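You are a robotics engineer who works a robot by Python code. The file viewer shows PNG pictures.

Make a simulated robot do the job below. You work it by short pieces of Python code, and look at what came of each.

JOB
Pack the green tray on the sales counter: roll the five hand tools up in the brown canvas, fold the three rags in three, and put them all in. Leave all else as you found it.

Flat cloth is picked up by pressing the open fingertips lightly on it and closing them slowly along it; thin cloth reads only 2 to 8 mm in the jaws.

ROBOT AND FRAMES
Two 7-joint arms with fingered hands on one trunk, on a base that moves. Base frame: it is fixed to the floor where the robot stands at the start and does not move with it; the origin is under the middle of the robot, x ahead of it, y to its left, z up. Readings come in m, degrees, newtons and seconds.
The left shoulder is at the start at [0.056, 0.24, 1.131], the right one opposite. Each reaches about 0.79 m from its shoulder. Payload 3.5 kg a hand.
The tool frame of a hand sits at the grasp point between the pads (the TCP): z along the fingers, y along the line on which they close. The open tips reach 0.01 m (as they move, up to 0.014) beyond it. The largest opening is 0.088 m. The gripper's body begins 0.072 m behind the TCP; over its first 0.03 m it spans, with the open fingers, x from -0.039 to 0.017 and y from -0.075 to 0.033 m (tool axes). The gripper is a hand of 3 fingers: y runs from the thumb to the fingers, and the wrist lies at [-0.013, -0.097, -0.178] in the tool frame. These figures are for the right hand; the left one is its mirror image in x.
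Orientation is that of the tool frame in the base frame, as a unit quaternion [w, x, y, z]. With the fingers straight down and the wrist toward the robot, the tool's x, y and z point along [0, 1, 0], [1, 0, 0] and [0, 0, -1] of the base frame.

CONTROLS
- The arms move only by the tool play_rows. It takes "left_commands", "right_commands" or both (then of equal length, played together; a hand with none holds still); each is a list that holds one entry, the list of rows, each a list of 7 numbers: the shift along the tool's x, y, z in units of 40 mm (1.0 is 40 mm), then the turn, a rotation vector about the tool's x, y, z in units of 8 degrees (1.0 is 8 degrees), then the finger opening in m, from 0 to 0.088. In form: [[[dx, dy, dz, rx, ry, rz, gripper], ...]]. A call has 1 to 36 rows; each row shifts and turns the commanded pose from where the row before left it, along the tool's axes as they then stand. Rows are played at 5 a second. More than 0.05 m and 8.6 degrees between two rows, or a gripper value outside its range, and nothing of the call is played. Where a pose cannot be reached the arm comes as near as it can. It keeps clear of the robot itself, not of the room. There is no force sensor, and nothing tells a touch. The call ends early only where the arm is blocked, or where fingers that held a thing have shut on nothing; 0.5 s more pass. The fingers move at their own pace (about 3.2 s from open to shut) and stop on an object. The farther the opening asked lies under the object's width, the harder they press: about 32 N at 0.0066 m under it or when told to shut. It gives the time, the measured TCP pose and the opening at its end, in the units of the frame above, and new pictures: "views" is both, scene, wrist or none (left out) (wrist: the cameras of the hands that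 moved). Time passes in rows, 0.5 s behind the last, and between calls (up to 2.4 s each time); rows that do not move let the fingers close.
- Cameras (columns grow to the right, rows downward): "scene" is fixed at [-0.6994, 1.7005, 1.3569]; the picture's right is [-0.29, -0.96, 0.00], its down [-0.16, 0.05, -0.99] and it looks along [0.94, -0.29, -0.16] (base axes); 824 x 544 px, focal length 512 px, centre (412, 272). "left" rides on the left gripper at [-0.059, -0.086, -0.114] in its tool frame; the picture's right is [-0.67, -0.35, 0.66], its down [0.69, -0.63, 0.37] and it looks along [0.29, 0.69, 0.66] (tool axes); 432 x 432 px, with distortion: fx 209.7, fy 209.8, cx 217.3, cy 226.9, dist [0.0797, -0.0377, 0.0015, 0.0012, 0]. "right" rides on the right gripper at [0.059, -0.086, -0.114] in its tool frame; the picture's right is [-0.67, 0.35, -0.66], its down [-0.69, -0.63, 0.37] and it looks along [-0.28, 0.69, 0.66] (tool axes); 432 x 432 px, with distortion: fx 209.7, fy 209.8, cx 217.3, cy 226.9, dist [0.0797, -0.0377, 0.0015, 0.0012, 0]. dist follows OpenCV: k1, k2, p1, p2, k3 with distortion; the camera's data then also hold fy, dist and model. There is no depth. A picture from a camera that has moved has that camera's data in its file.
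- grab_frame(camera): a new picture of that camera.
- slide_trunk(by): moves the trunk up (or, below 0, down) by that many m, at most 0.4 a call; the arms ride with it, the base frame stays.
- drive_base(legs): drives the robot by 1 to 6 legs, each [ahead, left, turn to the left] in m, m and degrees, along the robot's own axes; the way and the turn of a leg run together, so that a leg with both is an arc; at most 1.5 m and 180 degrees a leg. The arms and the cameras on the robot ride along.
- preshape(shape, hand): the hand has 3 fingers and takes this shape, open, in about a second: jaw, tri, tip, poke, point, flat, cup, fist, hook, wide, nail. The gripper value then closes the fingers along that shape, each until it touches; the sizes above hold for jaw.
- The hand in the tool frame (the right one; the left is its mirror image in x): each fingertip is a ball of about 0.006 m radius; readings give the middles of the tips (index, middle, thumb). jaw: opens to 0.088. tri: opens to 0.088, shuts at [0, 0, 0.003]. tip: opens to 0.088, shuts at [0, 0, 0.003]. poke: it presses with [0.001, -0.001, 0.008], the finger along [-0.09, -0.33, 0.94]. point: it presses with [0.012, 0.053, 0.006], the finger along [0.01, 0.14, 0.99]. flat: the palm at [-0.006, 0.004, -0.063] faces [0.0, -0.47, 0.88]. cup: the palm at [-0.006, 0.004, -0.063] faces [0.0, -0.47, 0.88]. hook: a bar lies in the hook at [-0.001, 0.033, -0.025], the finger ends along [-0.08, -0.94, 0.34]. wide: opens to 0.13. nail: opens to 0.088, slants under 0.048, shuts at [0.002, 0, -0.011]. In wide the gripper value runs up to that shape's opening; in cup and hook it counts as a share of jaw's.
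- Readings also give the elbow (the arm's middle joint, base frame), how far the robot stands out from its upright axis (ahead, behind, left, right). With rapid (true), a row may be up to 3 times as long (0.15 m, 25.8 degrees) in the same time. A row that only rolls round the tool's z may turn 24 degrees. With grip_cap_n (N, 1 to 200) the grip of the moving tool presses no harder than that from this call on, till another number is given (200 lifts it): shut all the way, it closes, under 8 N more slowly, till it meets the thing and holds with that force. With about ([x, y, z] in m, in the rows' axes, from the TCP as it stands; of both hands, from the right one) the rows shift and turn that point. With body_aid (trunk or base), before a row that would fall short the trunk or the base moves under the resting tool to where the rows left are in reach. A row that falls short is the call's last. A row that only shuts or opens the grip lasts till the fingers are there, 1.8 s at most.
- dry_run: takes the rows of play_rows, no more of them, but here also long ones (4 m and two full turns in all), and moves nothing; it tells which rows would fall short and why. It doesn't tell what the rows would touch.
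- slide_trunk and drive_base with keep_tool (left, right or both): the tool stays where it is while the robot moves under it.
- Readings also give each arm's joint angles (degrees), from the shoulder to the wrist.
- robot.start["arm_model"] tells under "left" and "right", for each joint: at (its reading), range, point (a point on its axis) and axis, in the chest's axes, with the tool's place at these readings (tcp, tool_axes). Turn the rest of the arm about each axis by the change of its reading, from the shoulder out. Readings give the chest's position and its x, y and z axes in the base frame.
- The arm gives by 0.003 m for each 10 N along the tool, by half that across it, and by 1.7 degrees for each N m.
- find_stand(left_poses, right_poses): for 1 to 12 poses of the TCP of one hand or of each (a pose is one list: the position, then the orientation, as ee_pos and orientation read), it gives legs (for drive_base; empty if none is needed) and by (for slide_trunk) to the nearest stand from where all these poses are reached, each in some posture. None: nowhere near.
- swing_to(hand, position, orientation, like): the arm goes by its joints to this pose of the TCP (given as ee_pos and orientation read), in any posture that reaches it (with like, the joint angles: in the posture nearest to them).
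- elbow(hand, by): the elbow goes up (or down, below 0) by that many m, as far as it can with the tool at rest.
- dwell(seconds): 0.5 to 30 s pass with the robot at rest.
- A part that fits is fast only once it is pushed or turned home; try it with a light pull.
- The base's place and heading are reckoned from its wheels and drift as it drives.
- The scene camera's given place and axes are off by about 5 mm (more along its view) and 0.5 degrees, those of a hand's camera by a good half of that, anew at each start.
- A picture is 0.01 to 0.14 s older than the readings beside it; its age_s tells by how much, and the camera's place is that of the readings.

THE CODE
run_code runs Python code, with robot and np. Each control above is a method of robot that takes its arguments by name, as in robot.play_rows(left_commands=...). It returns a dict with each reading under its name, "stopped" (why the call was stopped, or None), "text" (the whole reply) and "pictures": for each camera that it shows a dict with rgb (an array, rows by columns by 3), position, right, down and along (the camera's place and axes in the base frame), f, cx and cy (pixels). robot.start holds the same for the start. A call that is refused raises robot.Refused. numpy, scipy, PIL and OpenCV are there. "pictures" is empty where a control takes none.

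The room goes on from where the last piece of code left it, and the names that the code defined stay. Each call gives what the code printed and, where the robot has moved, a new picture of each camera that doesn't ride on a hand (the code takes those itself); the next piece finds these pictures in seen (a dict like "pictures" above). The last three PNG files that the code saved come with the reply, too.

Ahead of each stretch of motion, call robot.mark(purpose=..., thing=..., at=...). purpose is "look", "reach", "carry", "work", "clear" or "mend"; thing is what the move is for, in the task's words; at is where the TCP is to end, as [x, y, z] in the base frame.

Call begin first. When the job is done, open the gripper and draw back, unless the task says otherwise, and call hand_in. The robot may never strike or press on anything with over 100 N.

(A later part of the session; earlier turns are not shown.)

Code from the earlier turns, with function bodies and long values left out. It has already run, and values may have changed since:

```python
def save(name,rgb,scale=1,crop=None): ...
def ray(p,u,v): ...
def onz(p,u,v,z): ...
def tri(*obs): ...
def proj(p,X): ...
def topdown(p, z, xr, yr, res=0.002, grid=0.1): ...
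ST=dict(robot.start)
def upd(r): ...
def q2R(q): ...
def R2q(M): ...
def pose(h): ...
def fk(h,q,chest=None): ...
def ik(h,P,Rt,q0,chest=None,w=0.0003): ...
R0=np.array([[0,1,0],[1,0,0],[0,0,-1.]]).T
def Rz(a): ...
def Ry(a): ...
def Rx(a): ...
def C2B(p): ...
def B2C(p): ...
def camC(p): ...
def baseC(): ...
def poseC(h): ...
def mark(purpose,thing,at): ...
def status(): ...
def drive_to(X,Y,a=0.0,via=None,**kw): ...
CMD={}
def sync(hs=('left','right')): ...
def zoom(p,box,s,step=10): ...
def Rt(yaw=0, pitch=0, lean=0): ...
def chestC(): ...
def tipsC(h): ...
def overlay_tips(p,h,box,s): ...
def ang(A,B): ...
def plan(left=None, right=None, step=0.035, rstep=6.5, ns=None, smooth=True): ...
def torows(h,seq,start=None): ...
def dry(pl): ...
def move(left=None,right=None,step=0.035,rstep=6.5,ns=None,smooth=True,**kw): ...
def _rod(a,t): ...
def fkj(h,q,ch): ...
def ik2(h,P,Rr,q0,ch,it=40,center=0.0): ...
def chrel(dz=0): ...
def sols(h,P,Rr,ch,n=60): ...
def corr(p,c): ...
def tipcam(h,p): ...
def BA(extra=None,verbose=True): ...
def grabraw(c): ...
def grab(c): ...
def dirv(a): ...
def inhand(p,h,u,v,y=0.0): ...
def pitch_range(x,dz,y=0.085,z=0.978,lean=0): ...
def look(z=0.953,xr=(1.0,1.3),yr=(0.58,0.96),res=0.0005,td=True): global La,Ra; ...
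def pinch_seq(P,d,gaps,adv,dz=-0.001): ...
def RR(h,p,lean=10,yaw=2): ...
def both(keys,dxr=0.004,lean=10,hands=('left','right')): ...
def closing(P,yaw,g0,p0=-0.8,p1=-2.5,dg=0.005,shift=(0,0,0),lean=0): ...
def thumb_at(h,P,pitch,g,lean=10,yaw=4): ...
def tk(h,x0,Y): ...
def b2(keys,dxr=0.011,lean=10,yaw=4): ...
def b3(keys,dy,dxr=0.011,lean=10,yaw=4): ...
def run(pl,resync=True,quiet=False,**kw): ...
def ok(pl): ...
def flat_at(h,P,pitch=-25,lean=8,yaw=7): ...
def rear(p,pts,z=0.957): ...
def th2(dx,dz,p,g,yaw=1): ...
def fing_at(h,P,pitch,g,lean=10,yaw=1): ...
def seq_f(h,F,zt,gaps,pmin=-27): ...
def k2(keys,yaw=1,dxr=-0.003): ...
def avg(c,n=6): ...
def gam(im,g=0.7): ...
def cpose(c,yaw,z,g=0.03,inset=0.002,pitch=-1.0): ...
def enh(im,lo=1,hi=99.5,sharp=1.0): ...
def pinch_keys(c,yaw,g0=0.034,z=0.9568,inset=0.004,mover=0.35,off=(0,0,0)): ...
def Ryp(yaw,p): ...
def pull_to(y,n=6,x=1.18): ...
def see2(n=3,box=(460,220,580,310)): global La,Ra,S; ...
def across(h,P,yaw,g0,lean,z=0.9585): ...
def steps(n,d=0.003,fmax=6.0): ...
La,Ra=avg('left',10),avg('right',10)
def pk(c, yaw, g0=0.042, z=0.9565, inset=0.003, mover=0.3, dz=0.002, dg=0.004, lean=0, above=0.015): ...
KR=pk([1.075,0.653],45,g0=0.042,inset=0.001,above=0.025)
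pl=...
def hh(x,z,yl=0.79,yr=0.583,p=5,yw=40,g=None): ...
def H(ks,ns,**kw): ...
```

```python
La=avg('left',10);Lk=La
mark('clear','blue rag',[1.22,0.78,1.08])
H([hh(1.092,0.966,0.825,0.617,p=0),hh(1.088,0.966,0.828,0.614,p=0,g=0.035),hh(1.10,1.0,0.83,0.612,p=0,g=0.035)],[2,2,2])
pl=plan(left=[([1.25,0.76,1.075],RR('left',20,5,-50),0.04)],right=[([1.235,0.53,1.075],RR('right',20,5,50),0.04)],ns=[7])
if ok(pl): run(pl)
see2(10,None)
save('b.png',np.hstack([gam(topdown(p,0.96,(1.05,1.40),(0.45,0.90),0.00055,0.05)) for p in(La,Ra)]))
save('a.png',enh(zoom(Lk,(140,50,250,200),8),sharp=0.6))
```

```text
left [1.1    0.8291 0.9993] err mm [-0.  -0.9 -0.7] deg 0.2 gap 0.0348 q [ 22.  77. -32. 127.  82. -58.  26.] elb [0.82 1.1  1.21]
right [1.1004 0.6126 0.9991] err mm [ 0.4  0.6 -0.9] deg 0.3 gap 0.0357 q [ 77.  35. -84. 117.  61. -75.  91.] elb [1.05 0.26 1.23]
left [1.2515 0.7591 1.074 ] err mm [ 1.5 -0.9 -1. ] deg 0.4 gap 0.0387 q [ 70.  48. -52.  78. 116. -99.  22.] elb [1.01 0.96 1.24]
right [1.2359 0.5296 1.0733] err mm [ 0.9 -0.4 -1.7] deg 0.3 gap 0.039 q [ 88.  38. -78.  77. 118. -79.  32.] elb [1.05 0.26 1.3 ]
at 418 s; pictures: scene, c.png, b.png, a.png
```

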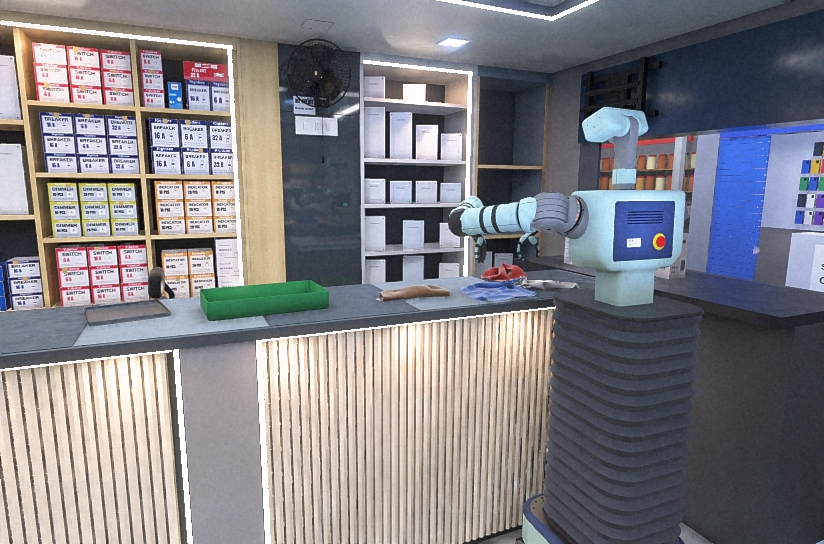

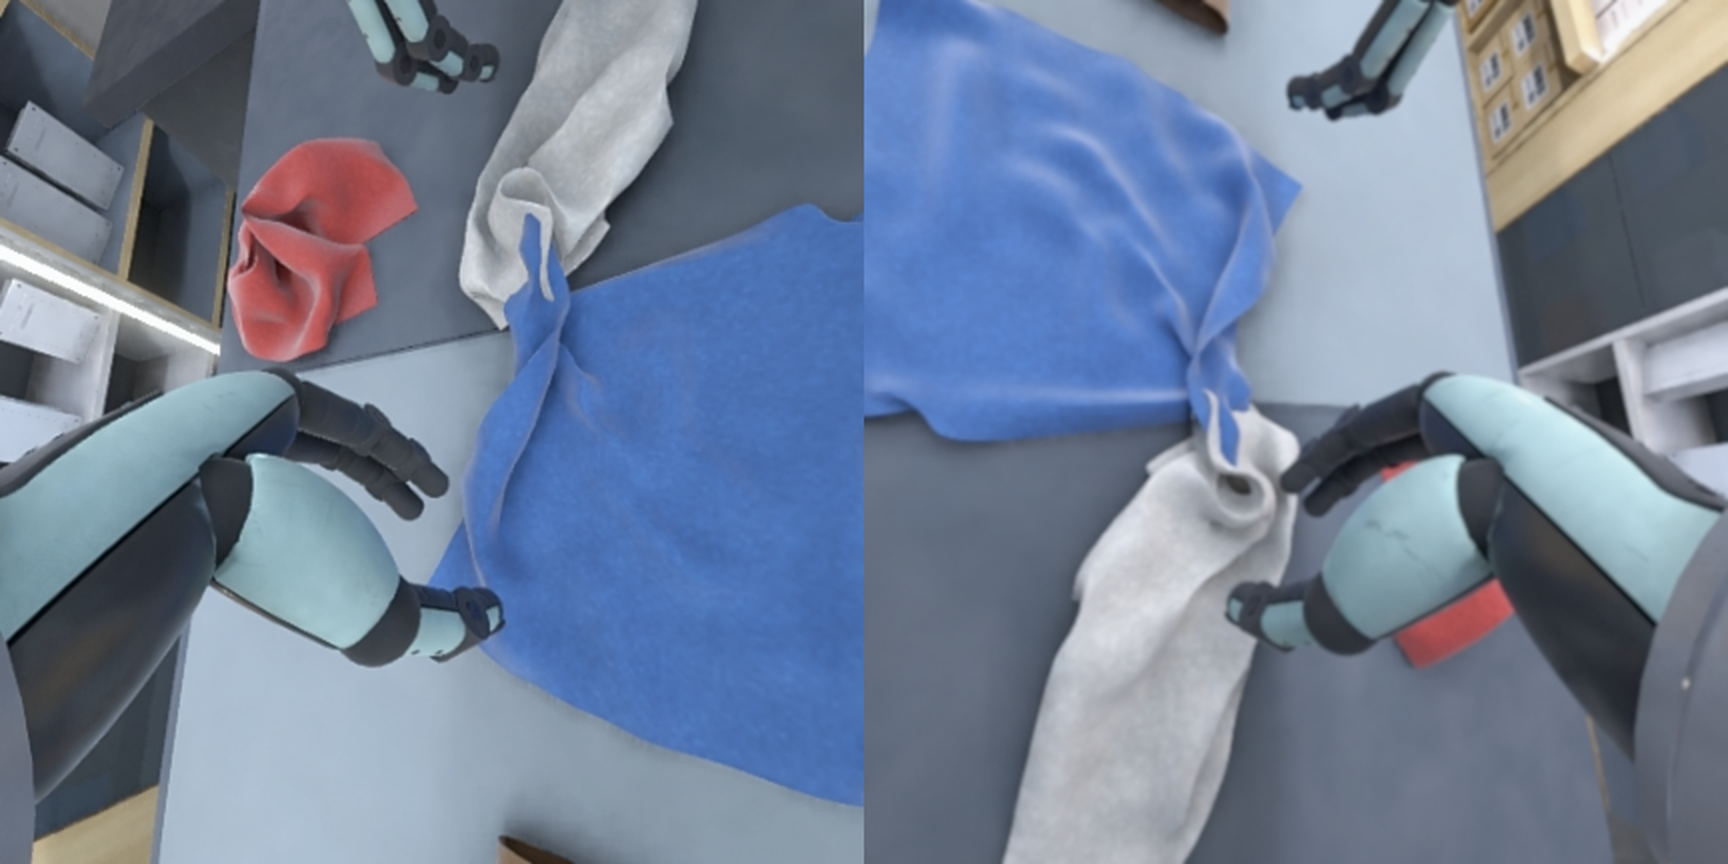

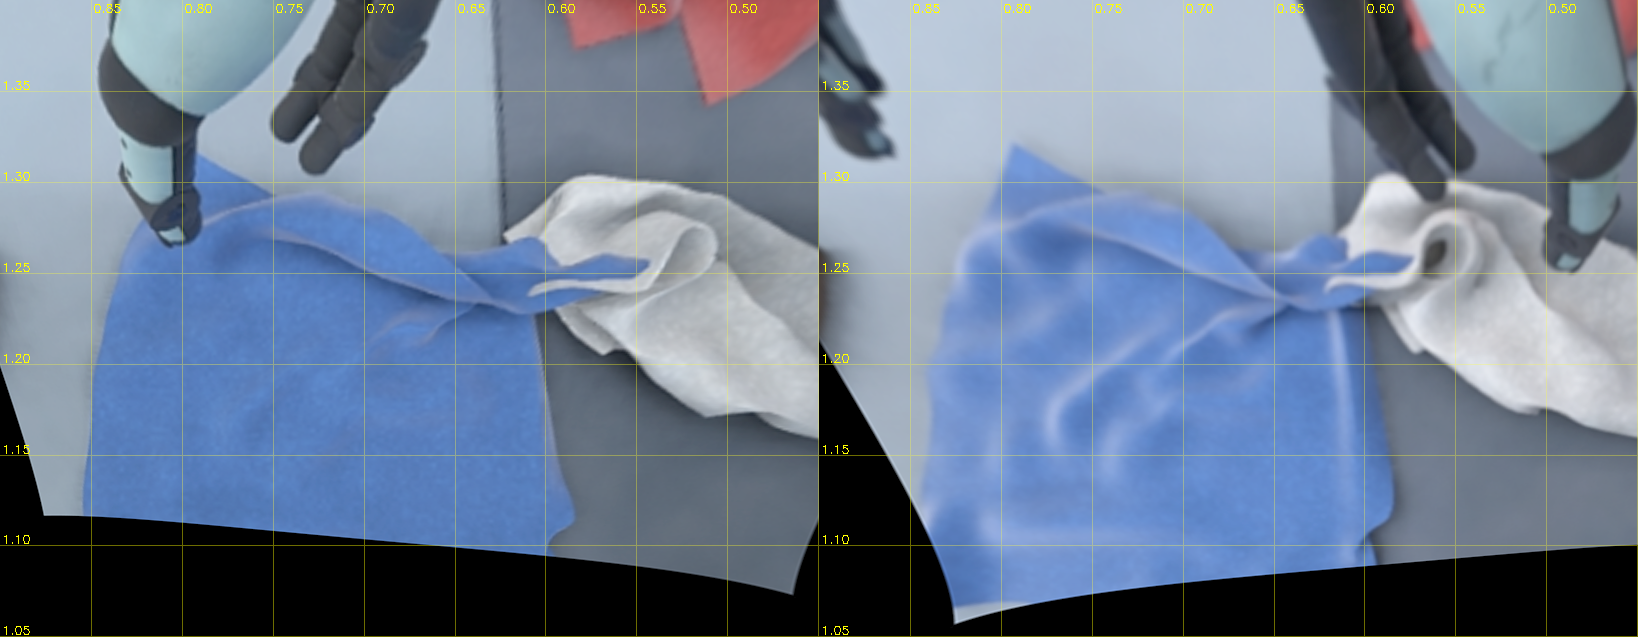

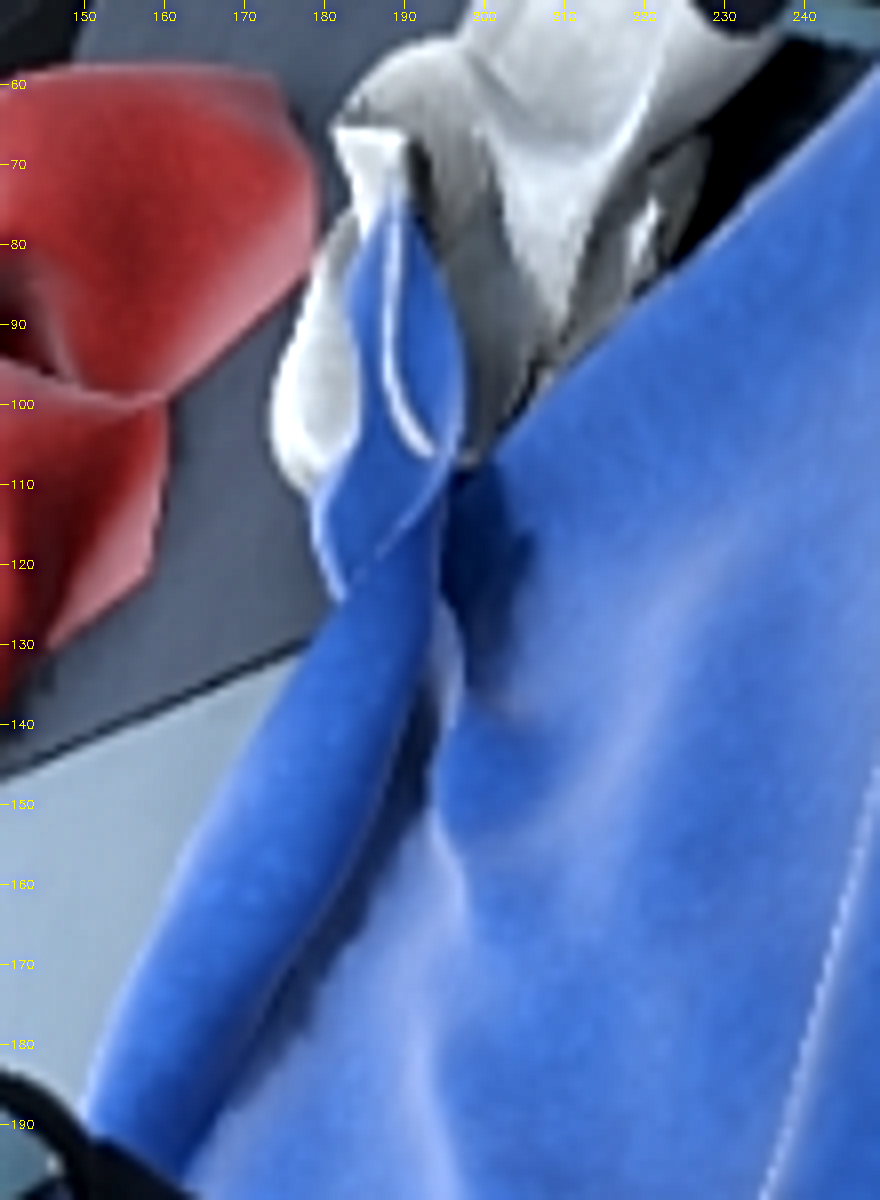

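```python
def th_at(P,yaw,p,g):
    Rr=Ryp(yaw,p);return (np.array(P)-Rr@np.array([0,-(g/2+0.006),0.0015]),Rr,g)
Dp=onz(Ra,(1302-864)/2,187/2,0.952);print(Dp)
T0=np.array([1.306,0.794,0.9555]);T1=np.array([1.322,0.846,0.9555])
ks=[th_at(T0+[0,0,0.03],-95,-25,0.042),th_at(T0,-95,-25,0.042),th_at(T1,-105,-22,0.042)]
for yw in(-110,-120): print(yw,ok(plan(left=ks+[th_at(T1,yw,-4,0.042)])))
mark('work','blue rag',ks[-1][0])
pl=plan(left=ks,ns=[8,3,5],smooth=False)
if ok(pl):
    run(pl)
    see2(4,None)
    save('b.png',np.hstack([gam(topdown(p,0.956,(1.05,1.40),(0.50,0.92),0.00055,0.05)) for p in(La,Ra)]))
```

```text
[1.3262 0.8001 0.952 ]
DRY 16 rows: left hand would fall short: row 9, 10, 11, 12, 13 (row 9: the arm is stretched; short by 0.004 m and 2.0 degrees; the last pose is in reach with the trunk moved by -0.1 m; with body_aid the robot looks for a place from which the rows are in reach)
-110 False
DRY 17 rows: left hand would fall short: row 9, 10, 11, 12, 13, 14, 15 (row 9: the arm is stretched; short by 0.004 m and 2.0 degrees; the last pose is in reach with the trunk moved by -0.25 m; with body_aid the robot looks for a place from which the rows are in reach)
-120 False
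DRY 16 rows: left hand would fall short: row 8, 10, 11, 12, 13, 14, 15, 16 (row 8: the arm is stretched; short by 0.01 m and 7.0 degrees; the last pose is in reach with the trunk moved by -0.15 m; with body_aid the robot looks for a place from which the rows are in reach)
at 418 s; pictures: scene
```

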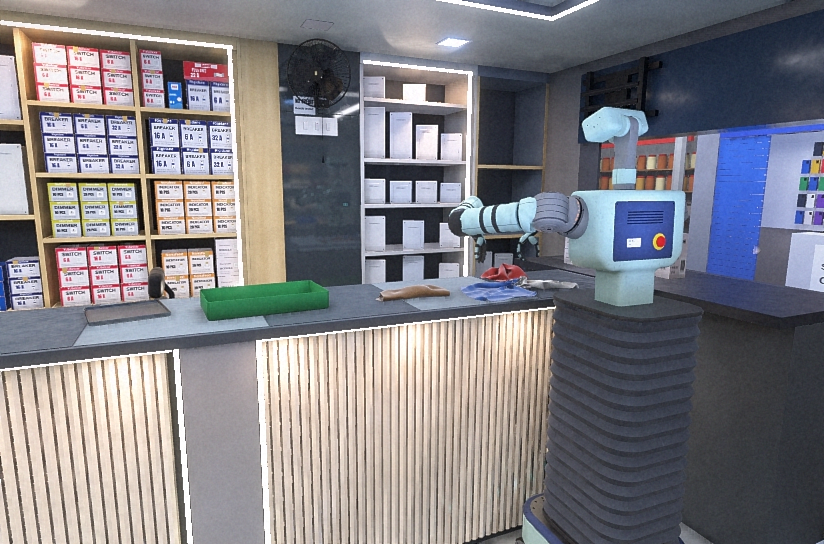

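```python
T0=np.array([1.307,0.797,0.9555]);T1=np.array([1.316,0.850,0.9555])
for yw in(-80,-70,-60):
    ks=[th_at(T0+[0,0,0.03],yw,-20,0.042),th_at(T0,yw,-20,0.042),th_at(T1,yw,-20,0.042)]
    pl=plan(left=ks,ns=[7,3,5],smooth=False)
    if ok(pl): break
else: pl=None
print(yw)
if pl:
    mark('work','blue rag',ks[-1][0])
    run(pl)
    see2(4,None)
    save('b.png',np.hstack([gam(topdown(p,0.956,(1.05,1.40),(0.50,0.92),0.00055,0.05)) for p in(La,Ra)]))
```

```text
DRY 15 rows: left hand would fall short: row 13, 14, 15 (row 13: the arm is stretched; short by 0.011 m and 0.0 degrees; the last pose is in reach with the trunk moved by -0.15 m; with body_aid the robot looks for a place from which the rows are in reach)
-70
left [1.3261 0.8236 0.9693] err mm [ 1.6 -3.   3.2] deg 0.3 gap 0.0414 q [ 56.  33. -21.  29. 128. -89. -62.] elb [1.01 0.92 1.16]
at 421 s; pictures: scene, c.png, b.png
```

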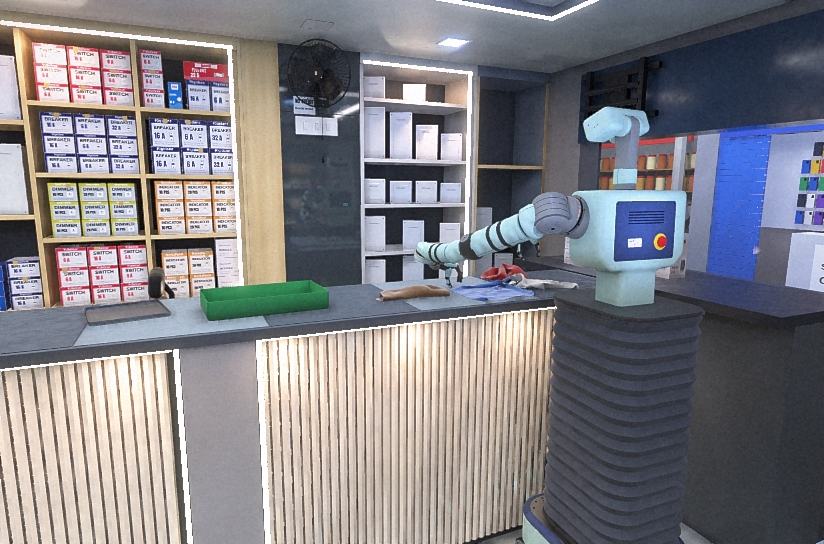

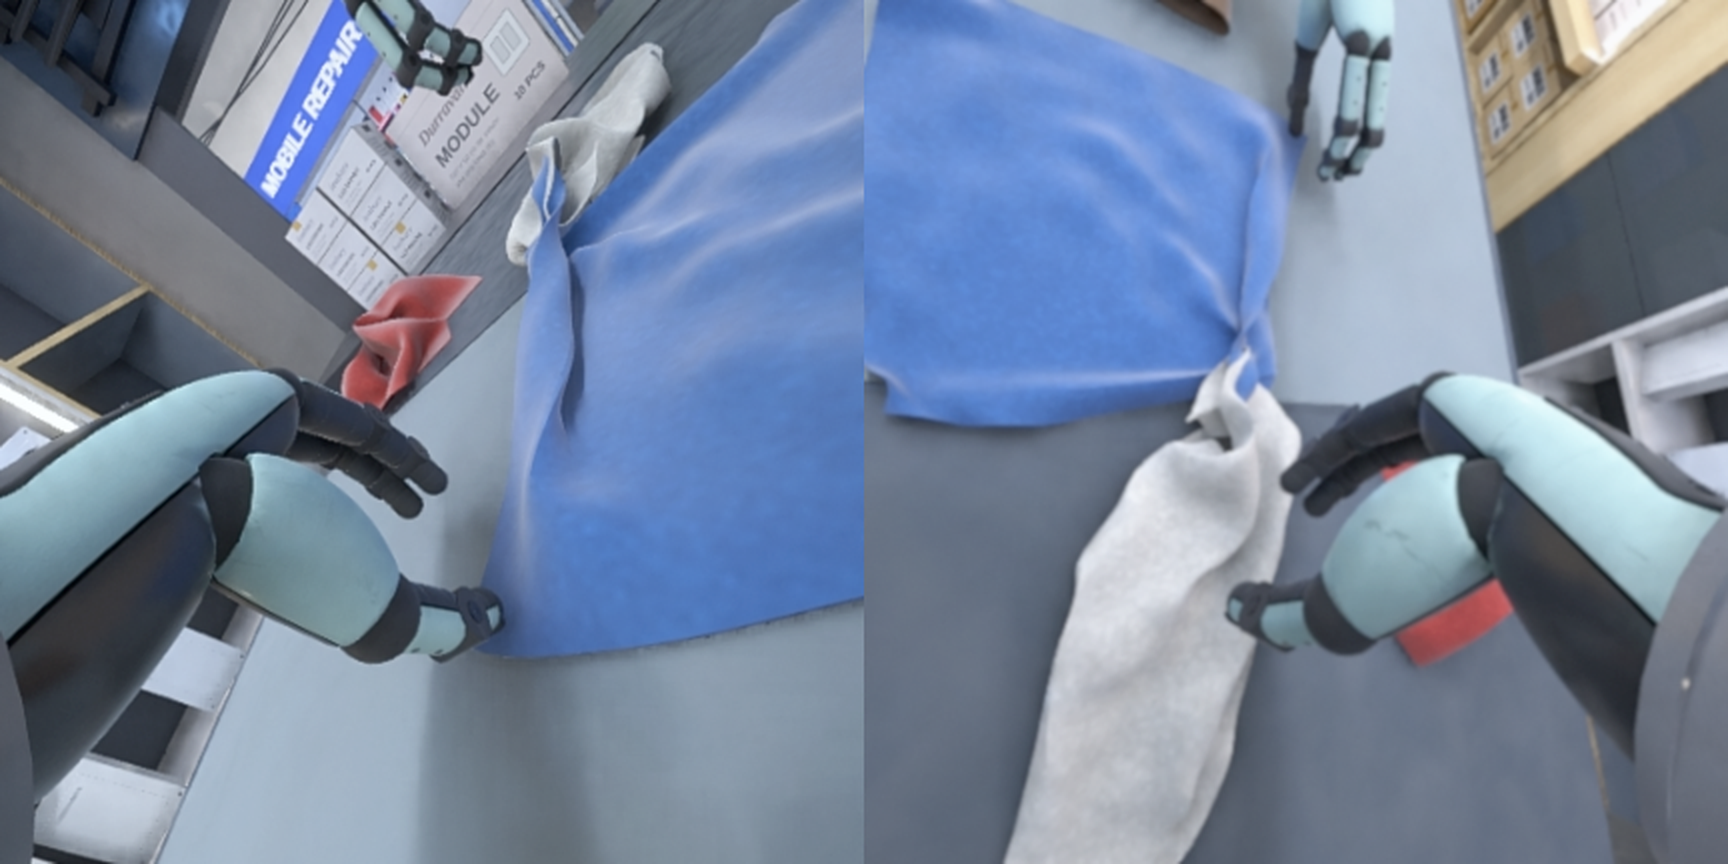

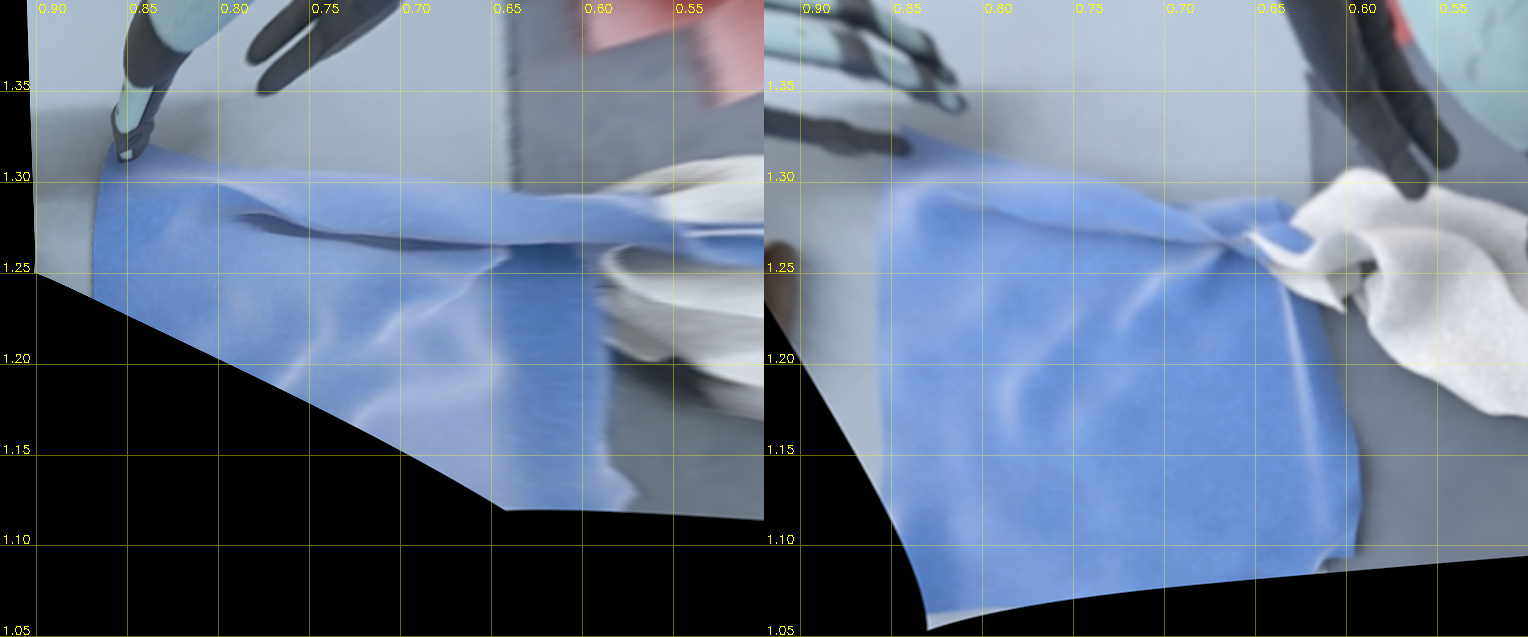

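```python
print(onz(La,478/2,650/2,0.952),onz(La,483/2,590/2,0.952),onz(La,505/2,530/2,0.953))
for yw,ln in((-100,8),(-100,12),(-95,12),(-100,16),(-90,12)):
    KL=pk([1.314,0.860],yw,g0=0.04,inset=0.003,lean=ln,mover=0.2,above=0.012)
    if KL[1][1][0,2]<0: KL=pk([1.314,0.860],yw,g0=0.04,inset=0.003,lean=-ln,mover=0.2,above=0.012)
    KL=[(CMD['left'][0]+[-0.003,0,0.012],None,None)]+KL
    pl=plan(left=KL,ns=[1,5,2]+[1]*(len(KL)-4)+[2],smooth=False)
    if ok(pl): break
else: pl=None
print(yw,ln,KL[2][1][:,2])
if pl:
    mark('reach','blue rag',KL[2][0])
    run(pl,grip_cap_n=20);print(ST['left_fingertips'])
    see2(2,None)
```

```text
[1.3246 0.8569 0.952 ] [1.3236 0.8374 0.952 ] [1.313  0.8179 0.953 ]
DRY 16 rows: left hand would fall short: row 7 (row 7: the arm is stretched; short by 0.006 m and 0.0 degrees; the last pose is in reach with the trunk moved by -0.15 m; with body_aid the robot looks for a place from which the rows are in reach)
-100 12 [ 0.1959 -0.0866 -0.9768]
left [1.3102 0.8247 0.9599] err mm [ 2.1 -2.   3.4] deg 0.3 gap 0.0072 q [  62.   31.  -25.   27.  122. -103.  -79.] elb [1.02 0.9  1.18]
[[-0.0035, 0.0095, 0.0029], [0.0086, 0.0038, -0.0002], [0.0016, -0.0038, 0.0004]]
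at 425 s; pictures: scene, c.png
```

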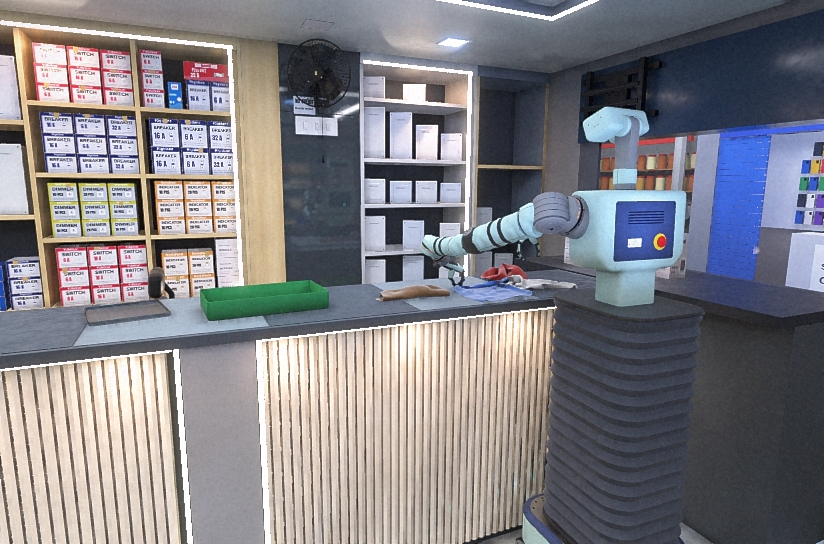

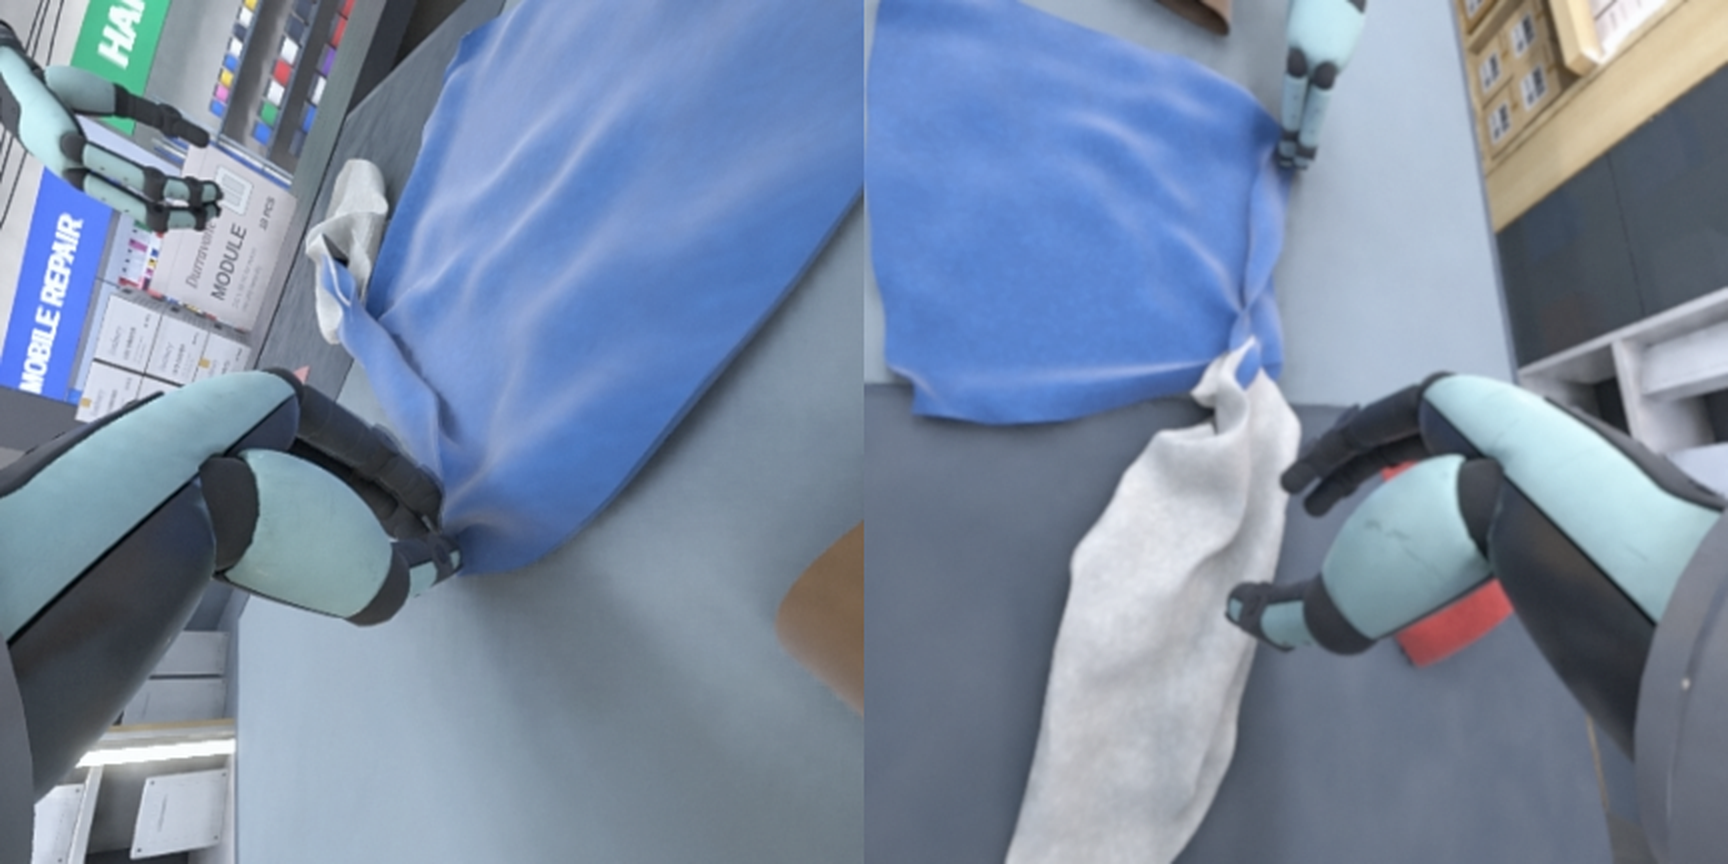

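```python
print(tri((La,383/2,333/2),(Ra,(1243-864)/2,308/2)), tri((La,325/2,258/2),(Ra,(1246-864)/2,388/2)))
tdR=topdown(Ra,0.965,(1.20,1.34),(0.58,0.78),0.0003,0.02);save('b.png',gam(tdR))
```

```text
(array([1.2694, 0.6823, 0.96  ]), [0.0013296103342594903, 0.0013296103342594159]) (array([1.2524, 0.6123, 0.994 ]), [0.0024900268660497395, 0.0024900268660495504])
at 425 s; pictures: b.png
```

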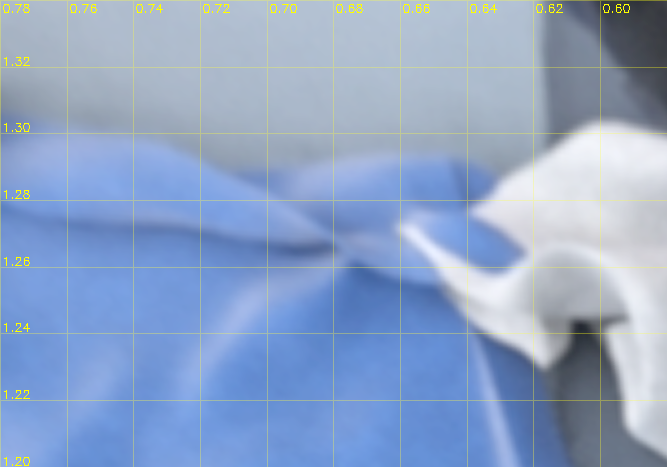

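```python
Rr=RR('right',-1,5,10);P=np.array([1.277,0.654,0.967])
KR=[(P+[0,0,0.05],Rr,0.05),(P,Rr,0.05),(None,None,0.03),(None,None,0.0)]
pl=plan(right=KR,ns=[8,3,2,2],smooth=False)
mark('reach','blue rag',P)
if ok(pl):
    run(pl,grip_cap_n=12)
    if ST['right_finger_gap']>0.002:
        def RL(yaw,tilt,p=0): return Ry(tilt)@Rz(yaw)@Ry(p)@R0   # tilt<0: fingers point forward
        mark('work','blue rag',[1.178,0.838,0.972])
        pl=plan(left=[([1.292,0.828,0.995],RL(-95,-14),None),([1.24,0.834,1.017],RL(-90,-22),None),([1.196,0.838,1.0],RL(-82,-30),None),([1.174,0.84,0.972],RL(-78,-32),None)],
                right=[([1.272,0.652,0.98],None,None),([1.252,0.648,0.992],RR('right',-10,5,10),None),([1.234,0.645,0.988],RR('right',-20,5,10),None),([1.226,0.645,0.978],RR('right',-25,5,10),None)],ns=[3,3,3,3])
        if ok(pl): run(pl)
    see2(3,(450,240,570,310))
```

```text
right [1.2774 0.6536 0.9666] err mm [ 0.4 -0.4 -0.4] deg 0.2 gap 0.0081 q [ 85.  15. -92.  67.  68. -60.  97.] elb [1.06 0.37 1.24]
left [1.1738 0.8394 0.9712] err mm [-0.2 -0.6 -0.8] deg 0.2 gap 0.0 q [ 10.  51. -12. 110.  92. -61. -52.] elb [0.81 1.04 1.08]
right [1.2258 0.6458 0.9778] err mm [-0.2  0.8 -0.2] deg 0.2 gap 0.0078 q [ 80.  22. -97.  95.  32. -82. 136.] elb [1.06 0.33 1.22]
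at 434 s; pictures: scene, c.png, a.png
```

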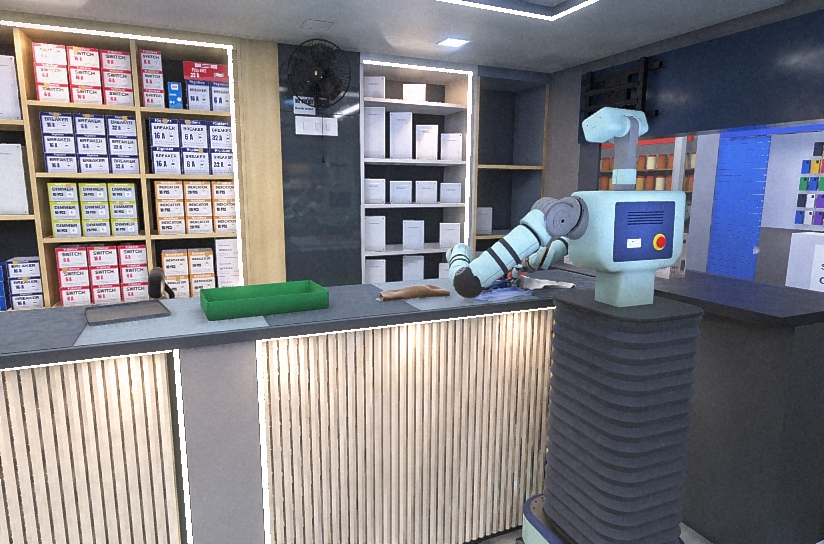

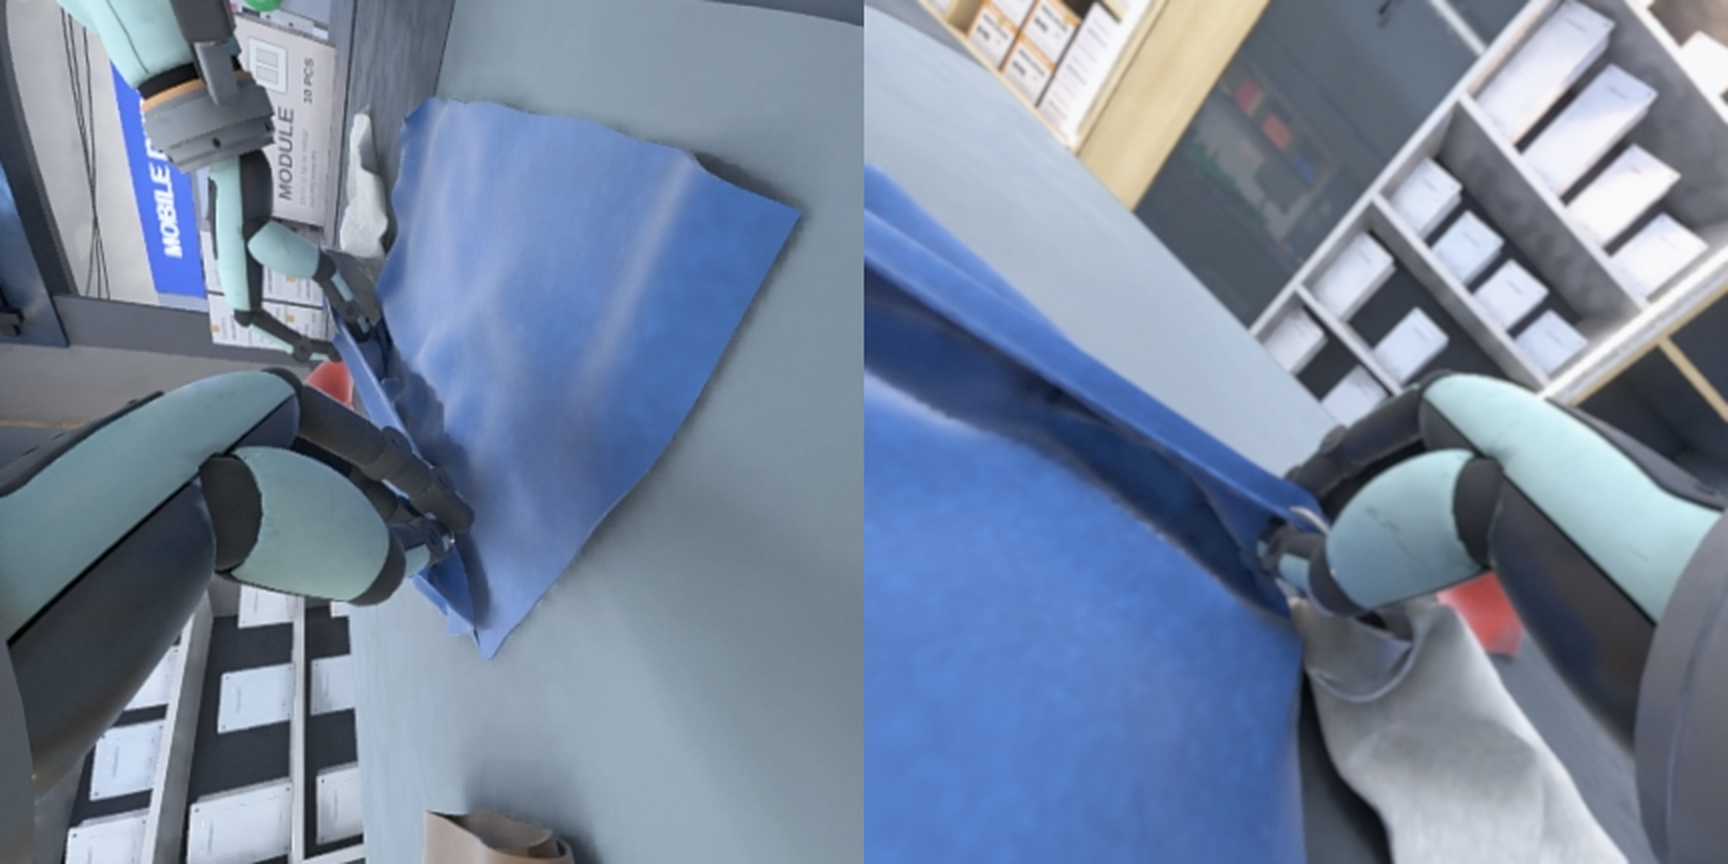

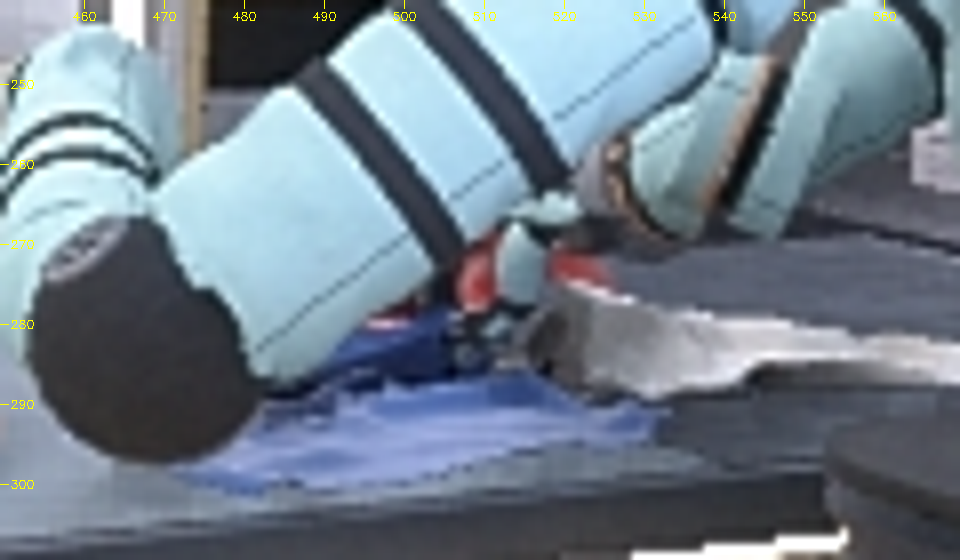

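```python
mark('reach','blue rag',[1.10,0.84,1.07])
pl=plan(left=[([1.172,0.842,0.972],None,0.025),([1.165,0.85,1.0],None,0.025),([1.13,0.86,1.085],Ryp(-80,18),0.04)],
        right=[([1.226,0.645,0.978],None,0.035),([1.215,0.64,1.015],None,0.035),([1.14,0.60,1.085],Ryp(80,18),0.04)],ns=[2,2,10])
if ok(pl):
    run(pl)
    see2(6,None)
    save('b.png',np.hstack([gam(topdown(p,0.956,(1.02,1.34),(0.53,0.92),0.0005,0.05)) for p in(La,Ra)]))
```

```text
left [1.1309 0.8594 1.0837] err mm [ 0.9 -0.6 -1.3] deg 0.3 gap 0.0381 q [  49.   71.  -36.  108.  128. -103.   -5.] elb [0.91 1.07 1.24]
right [1.1406 0.5997 1.084 ] err mm [ 0.6 -0.3 -1. ] deg 0.2 gap 0.0384 q [107.  34. -98.  94. 126. -58.   9.] elb [1.05 0.31 1.38]
at 438 s; pictures: scene, c.png, b.png
```

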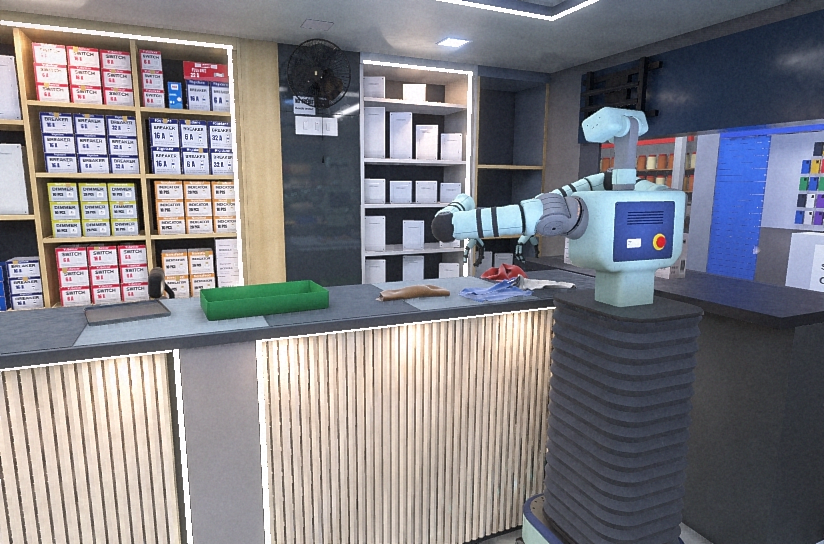

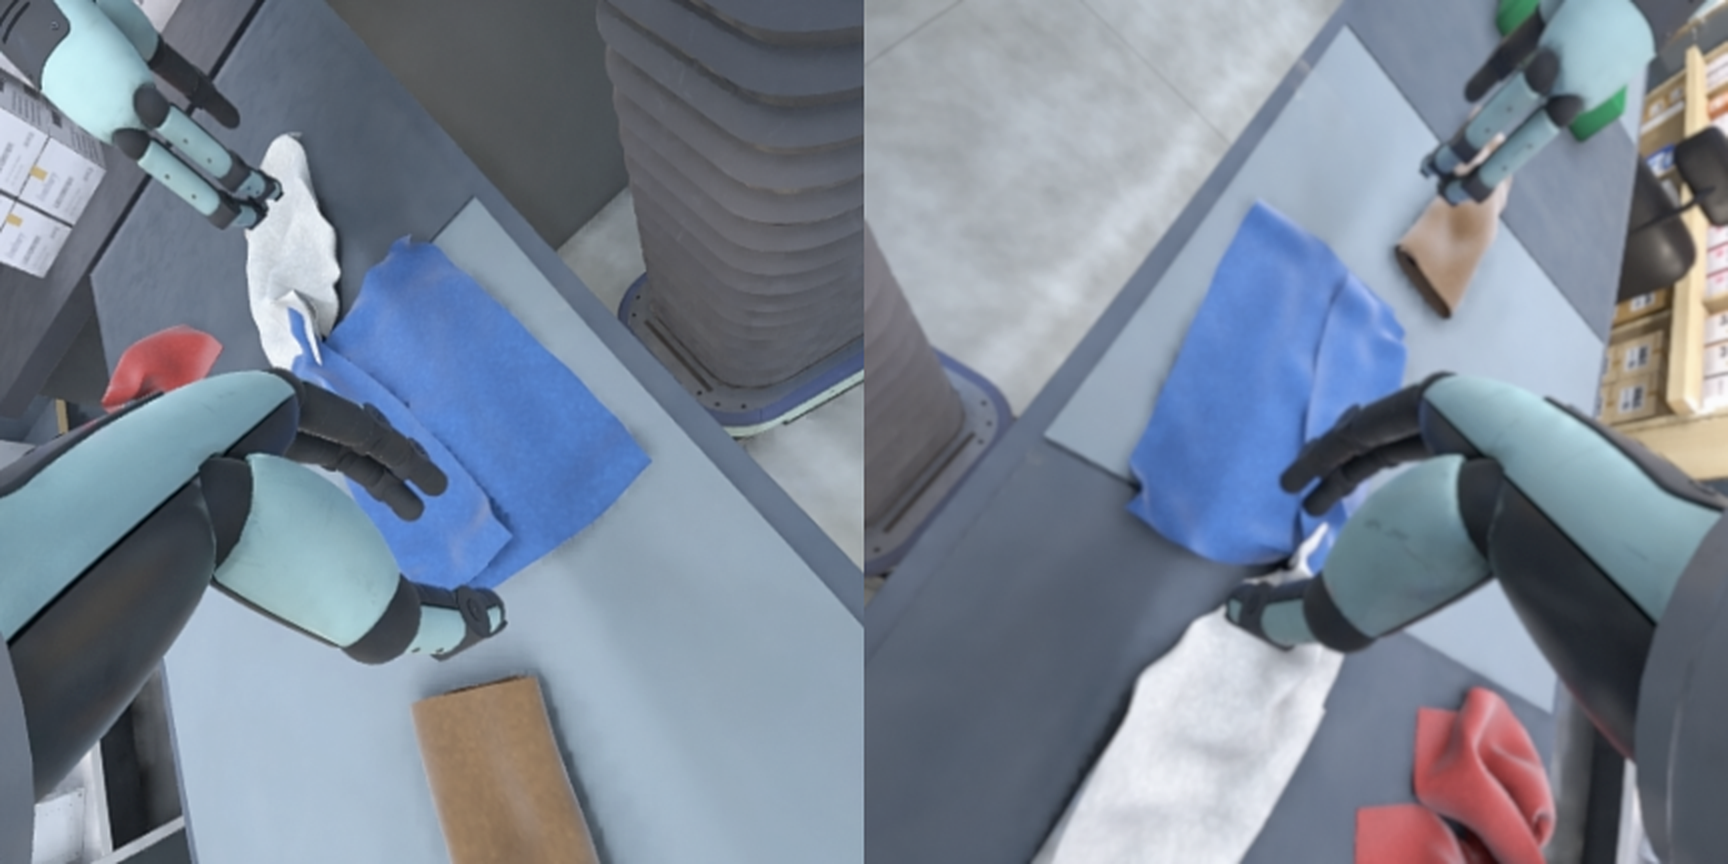

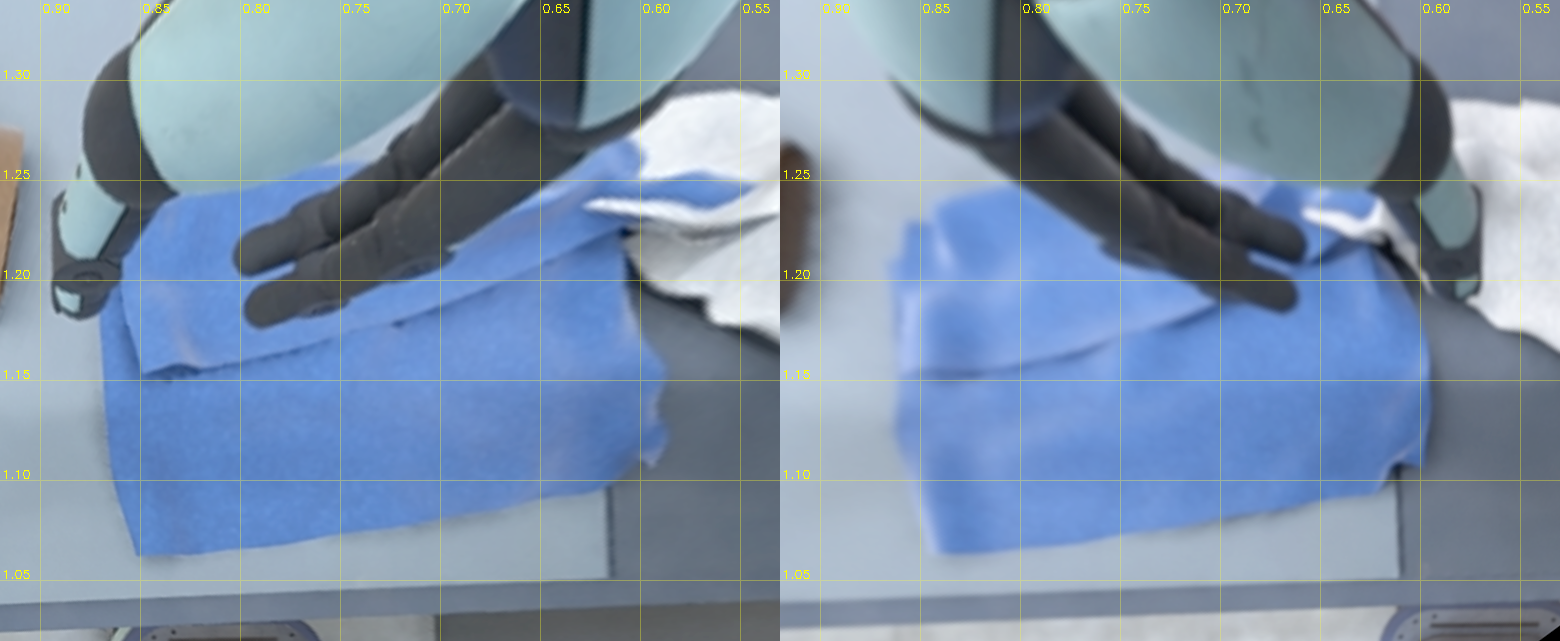

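```python
KL=pk([1.0715,0.851],-82,g0=0.04,inset=0.004,mover=0.4,above=0.025)
KR=pk([1.1035,0.623],98,g0=0.038,inset=0.005,mover=0.4,above=0.025)
while len(KR)<len(KL): KR.insert(2,KR[1])
pl=plan(left=KL,right=KR,ns=[5,3]+[1]*(len(KL)-3)+[2],smooth=False)
mark('reach','blue rag',KL[1][0])
if ok(pl):
    run(pl,grip_cap_n=18);print(ST['left_fingertips'],ST['right_fingertips'])
    see2(2,None)
```

```text
left [1.0774 0.8103 0.9586] err mm [ 0.4 -1.5  2.1] deg 0.4 gap 0.0072 q [ 16.  60. -23. 112. 116. -78. -32.] elb [0.82 1.06 1.12]
right [1.0986 0.6625 0.9583] err mm [0.6 0.3 1.8] deg 0.5 gap 0.0051 q [ 79.  28. -90.  91. 112. -36. -23.] elb [1.05 0.29 1.23]
[[-0.0048, 0.0048, 0.0025], [0.0091, 0.009, 0.0021], [-0.0009, -0.0013, -0.0003]] [[0.0053, 0.0038, 0.0012], [-0.0085, 0.0049, 0.0008], [-0.0012, 0.0018, -0.0024]]
at 442 s; pictures: scene, c.png
```

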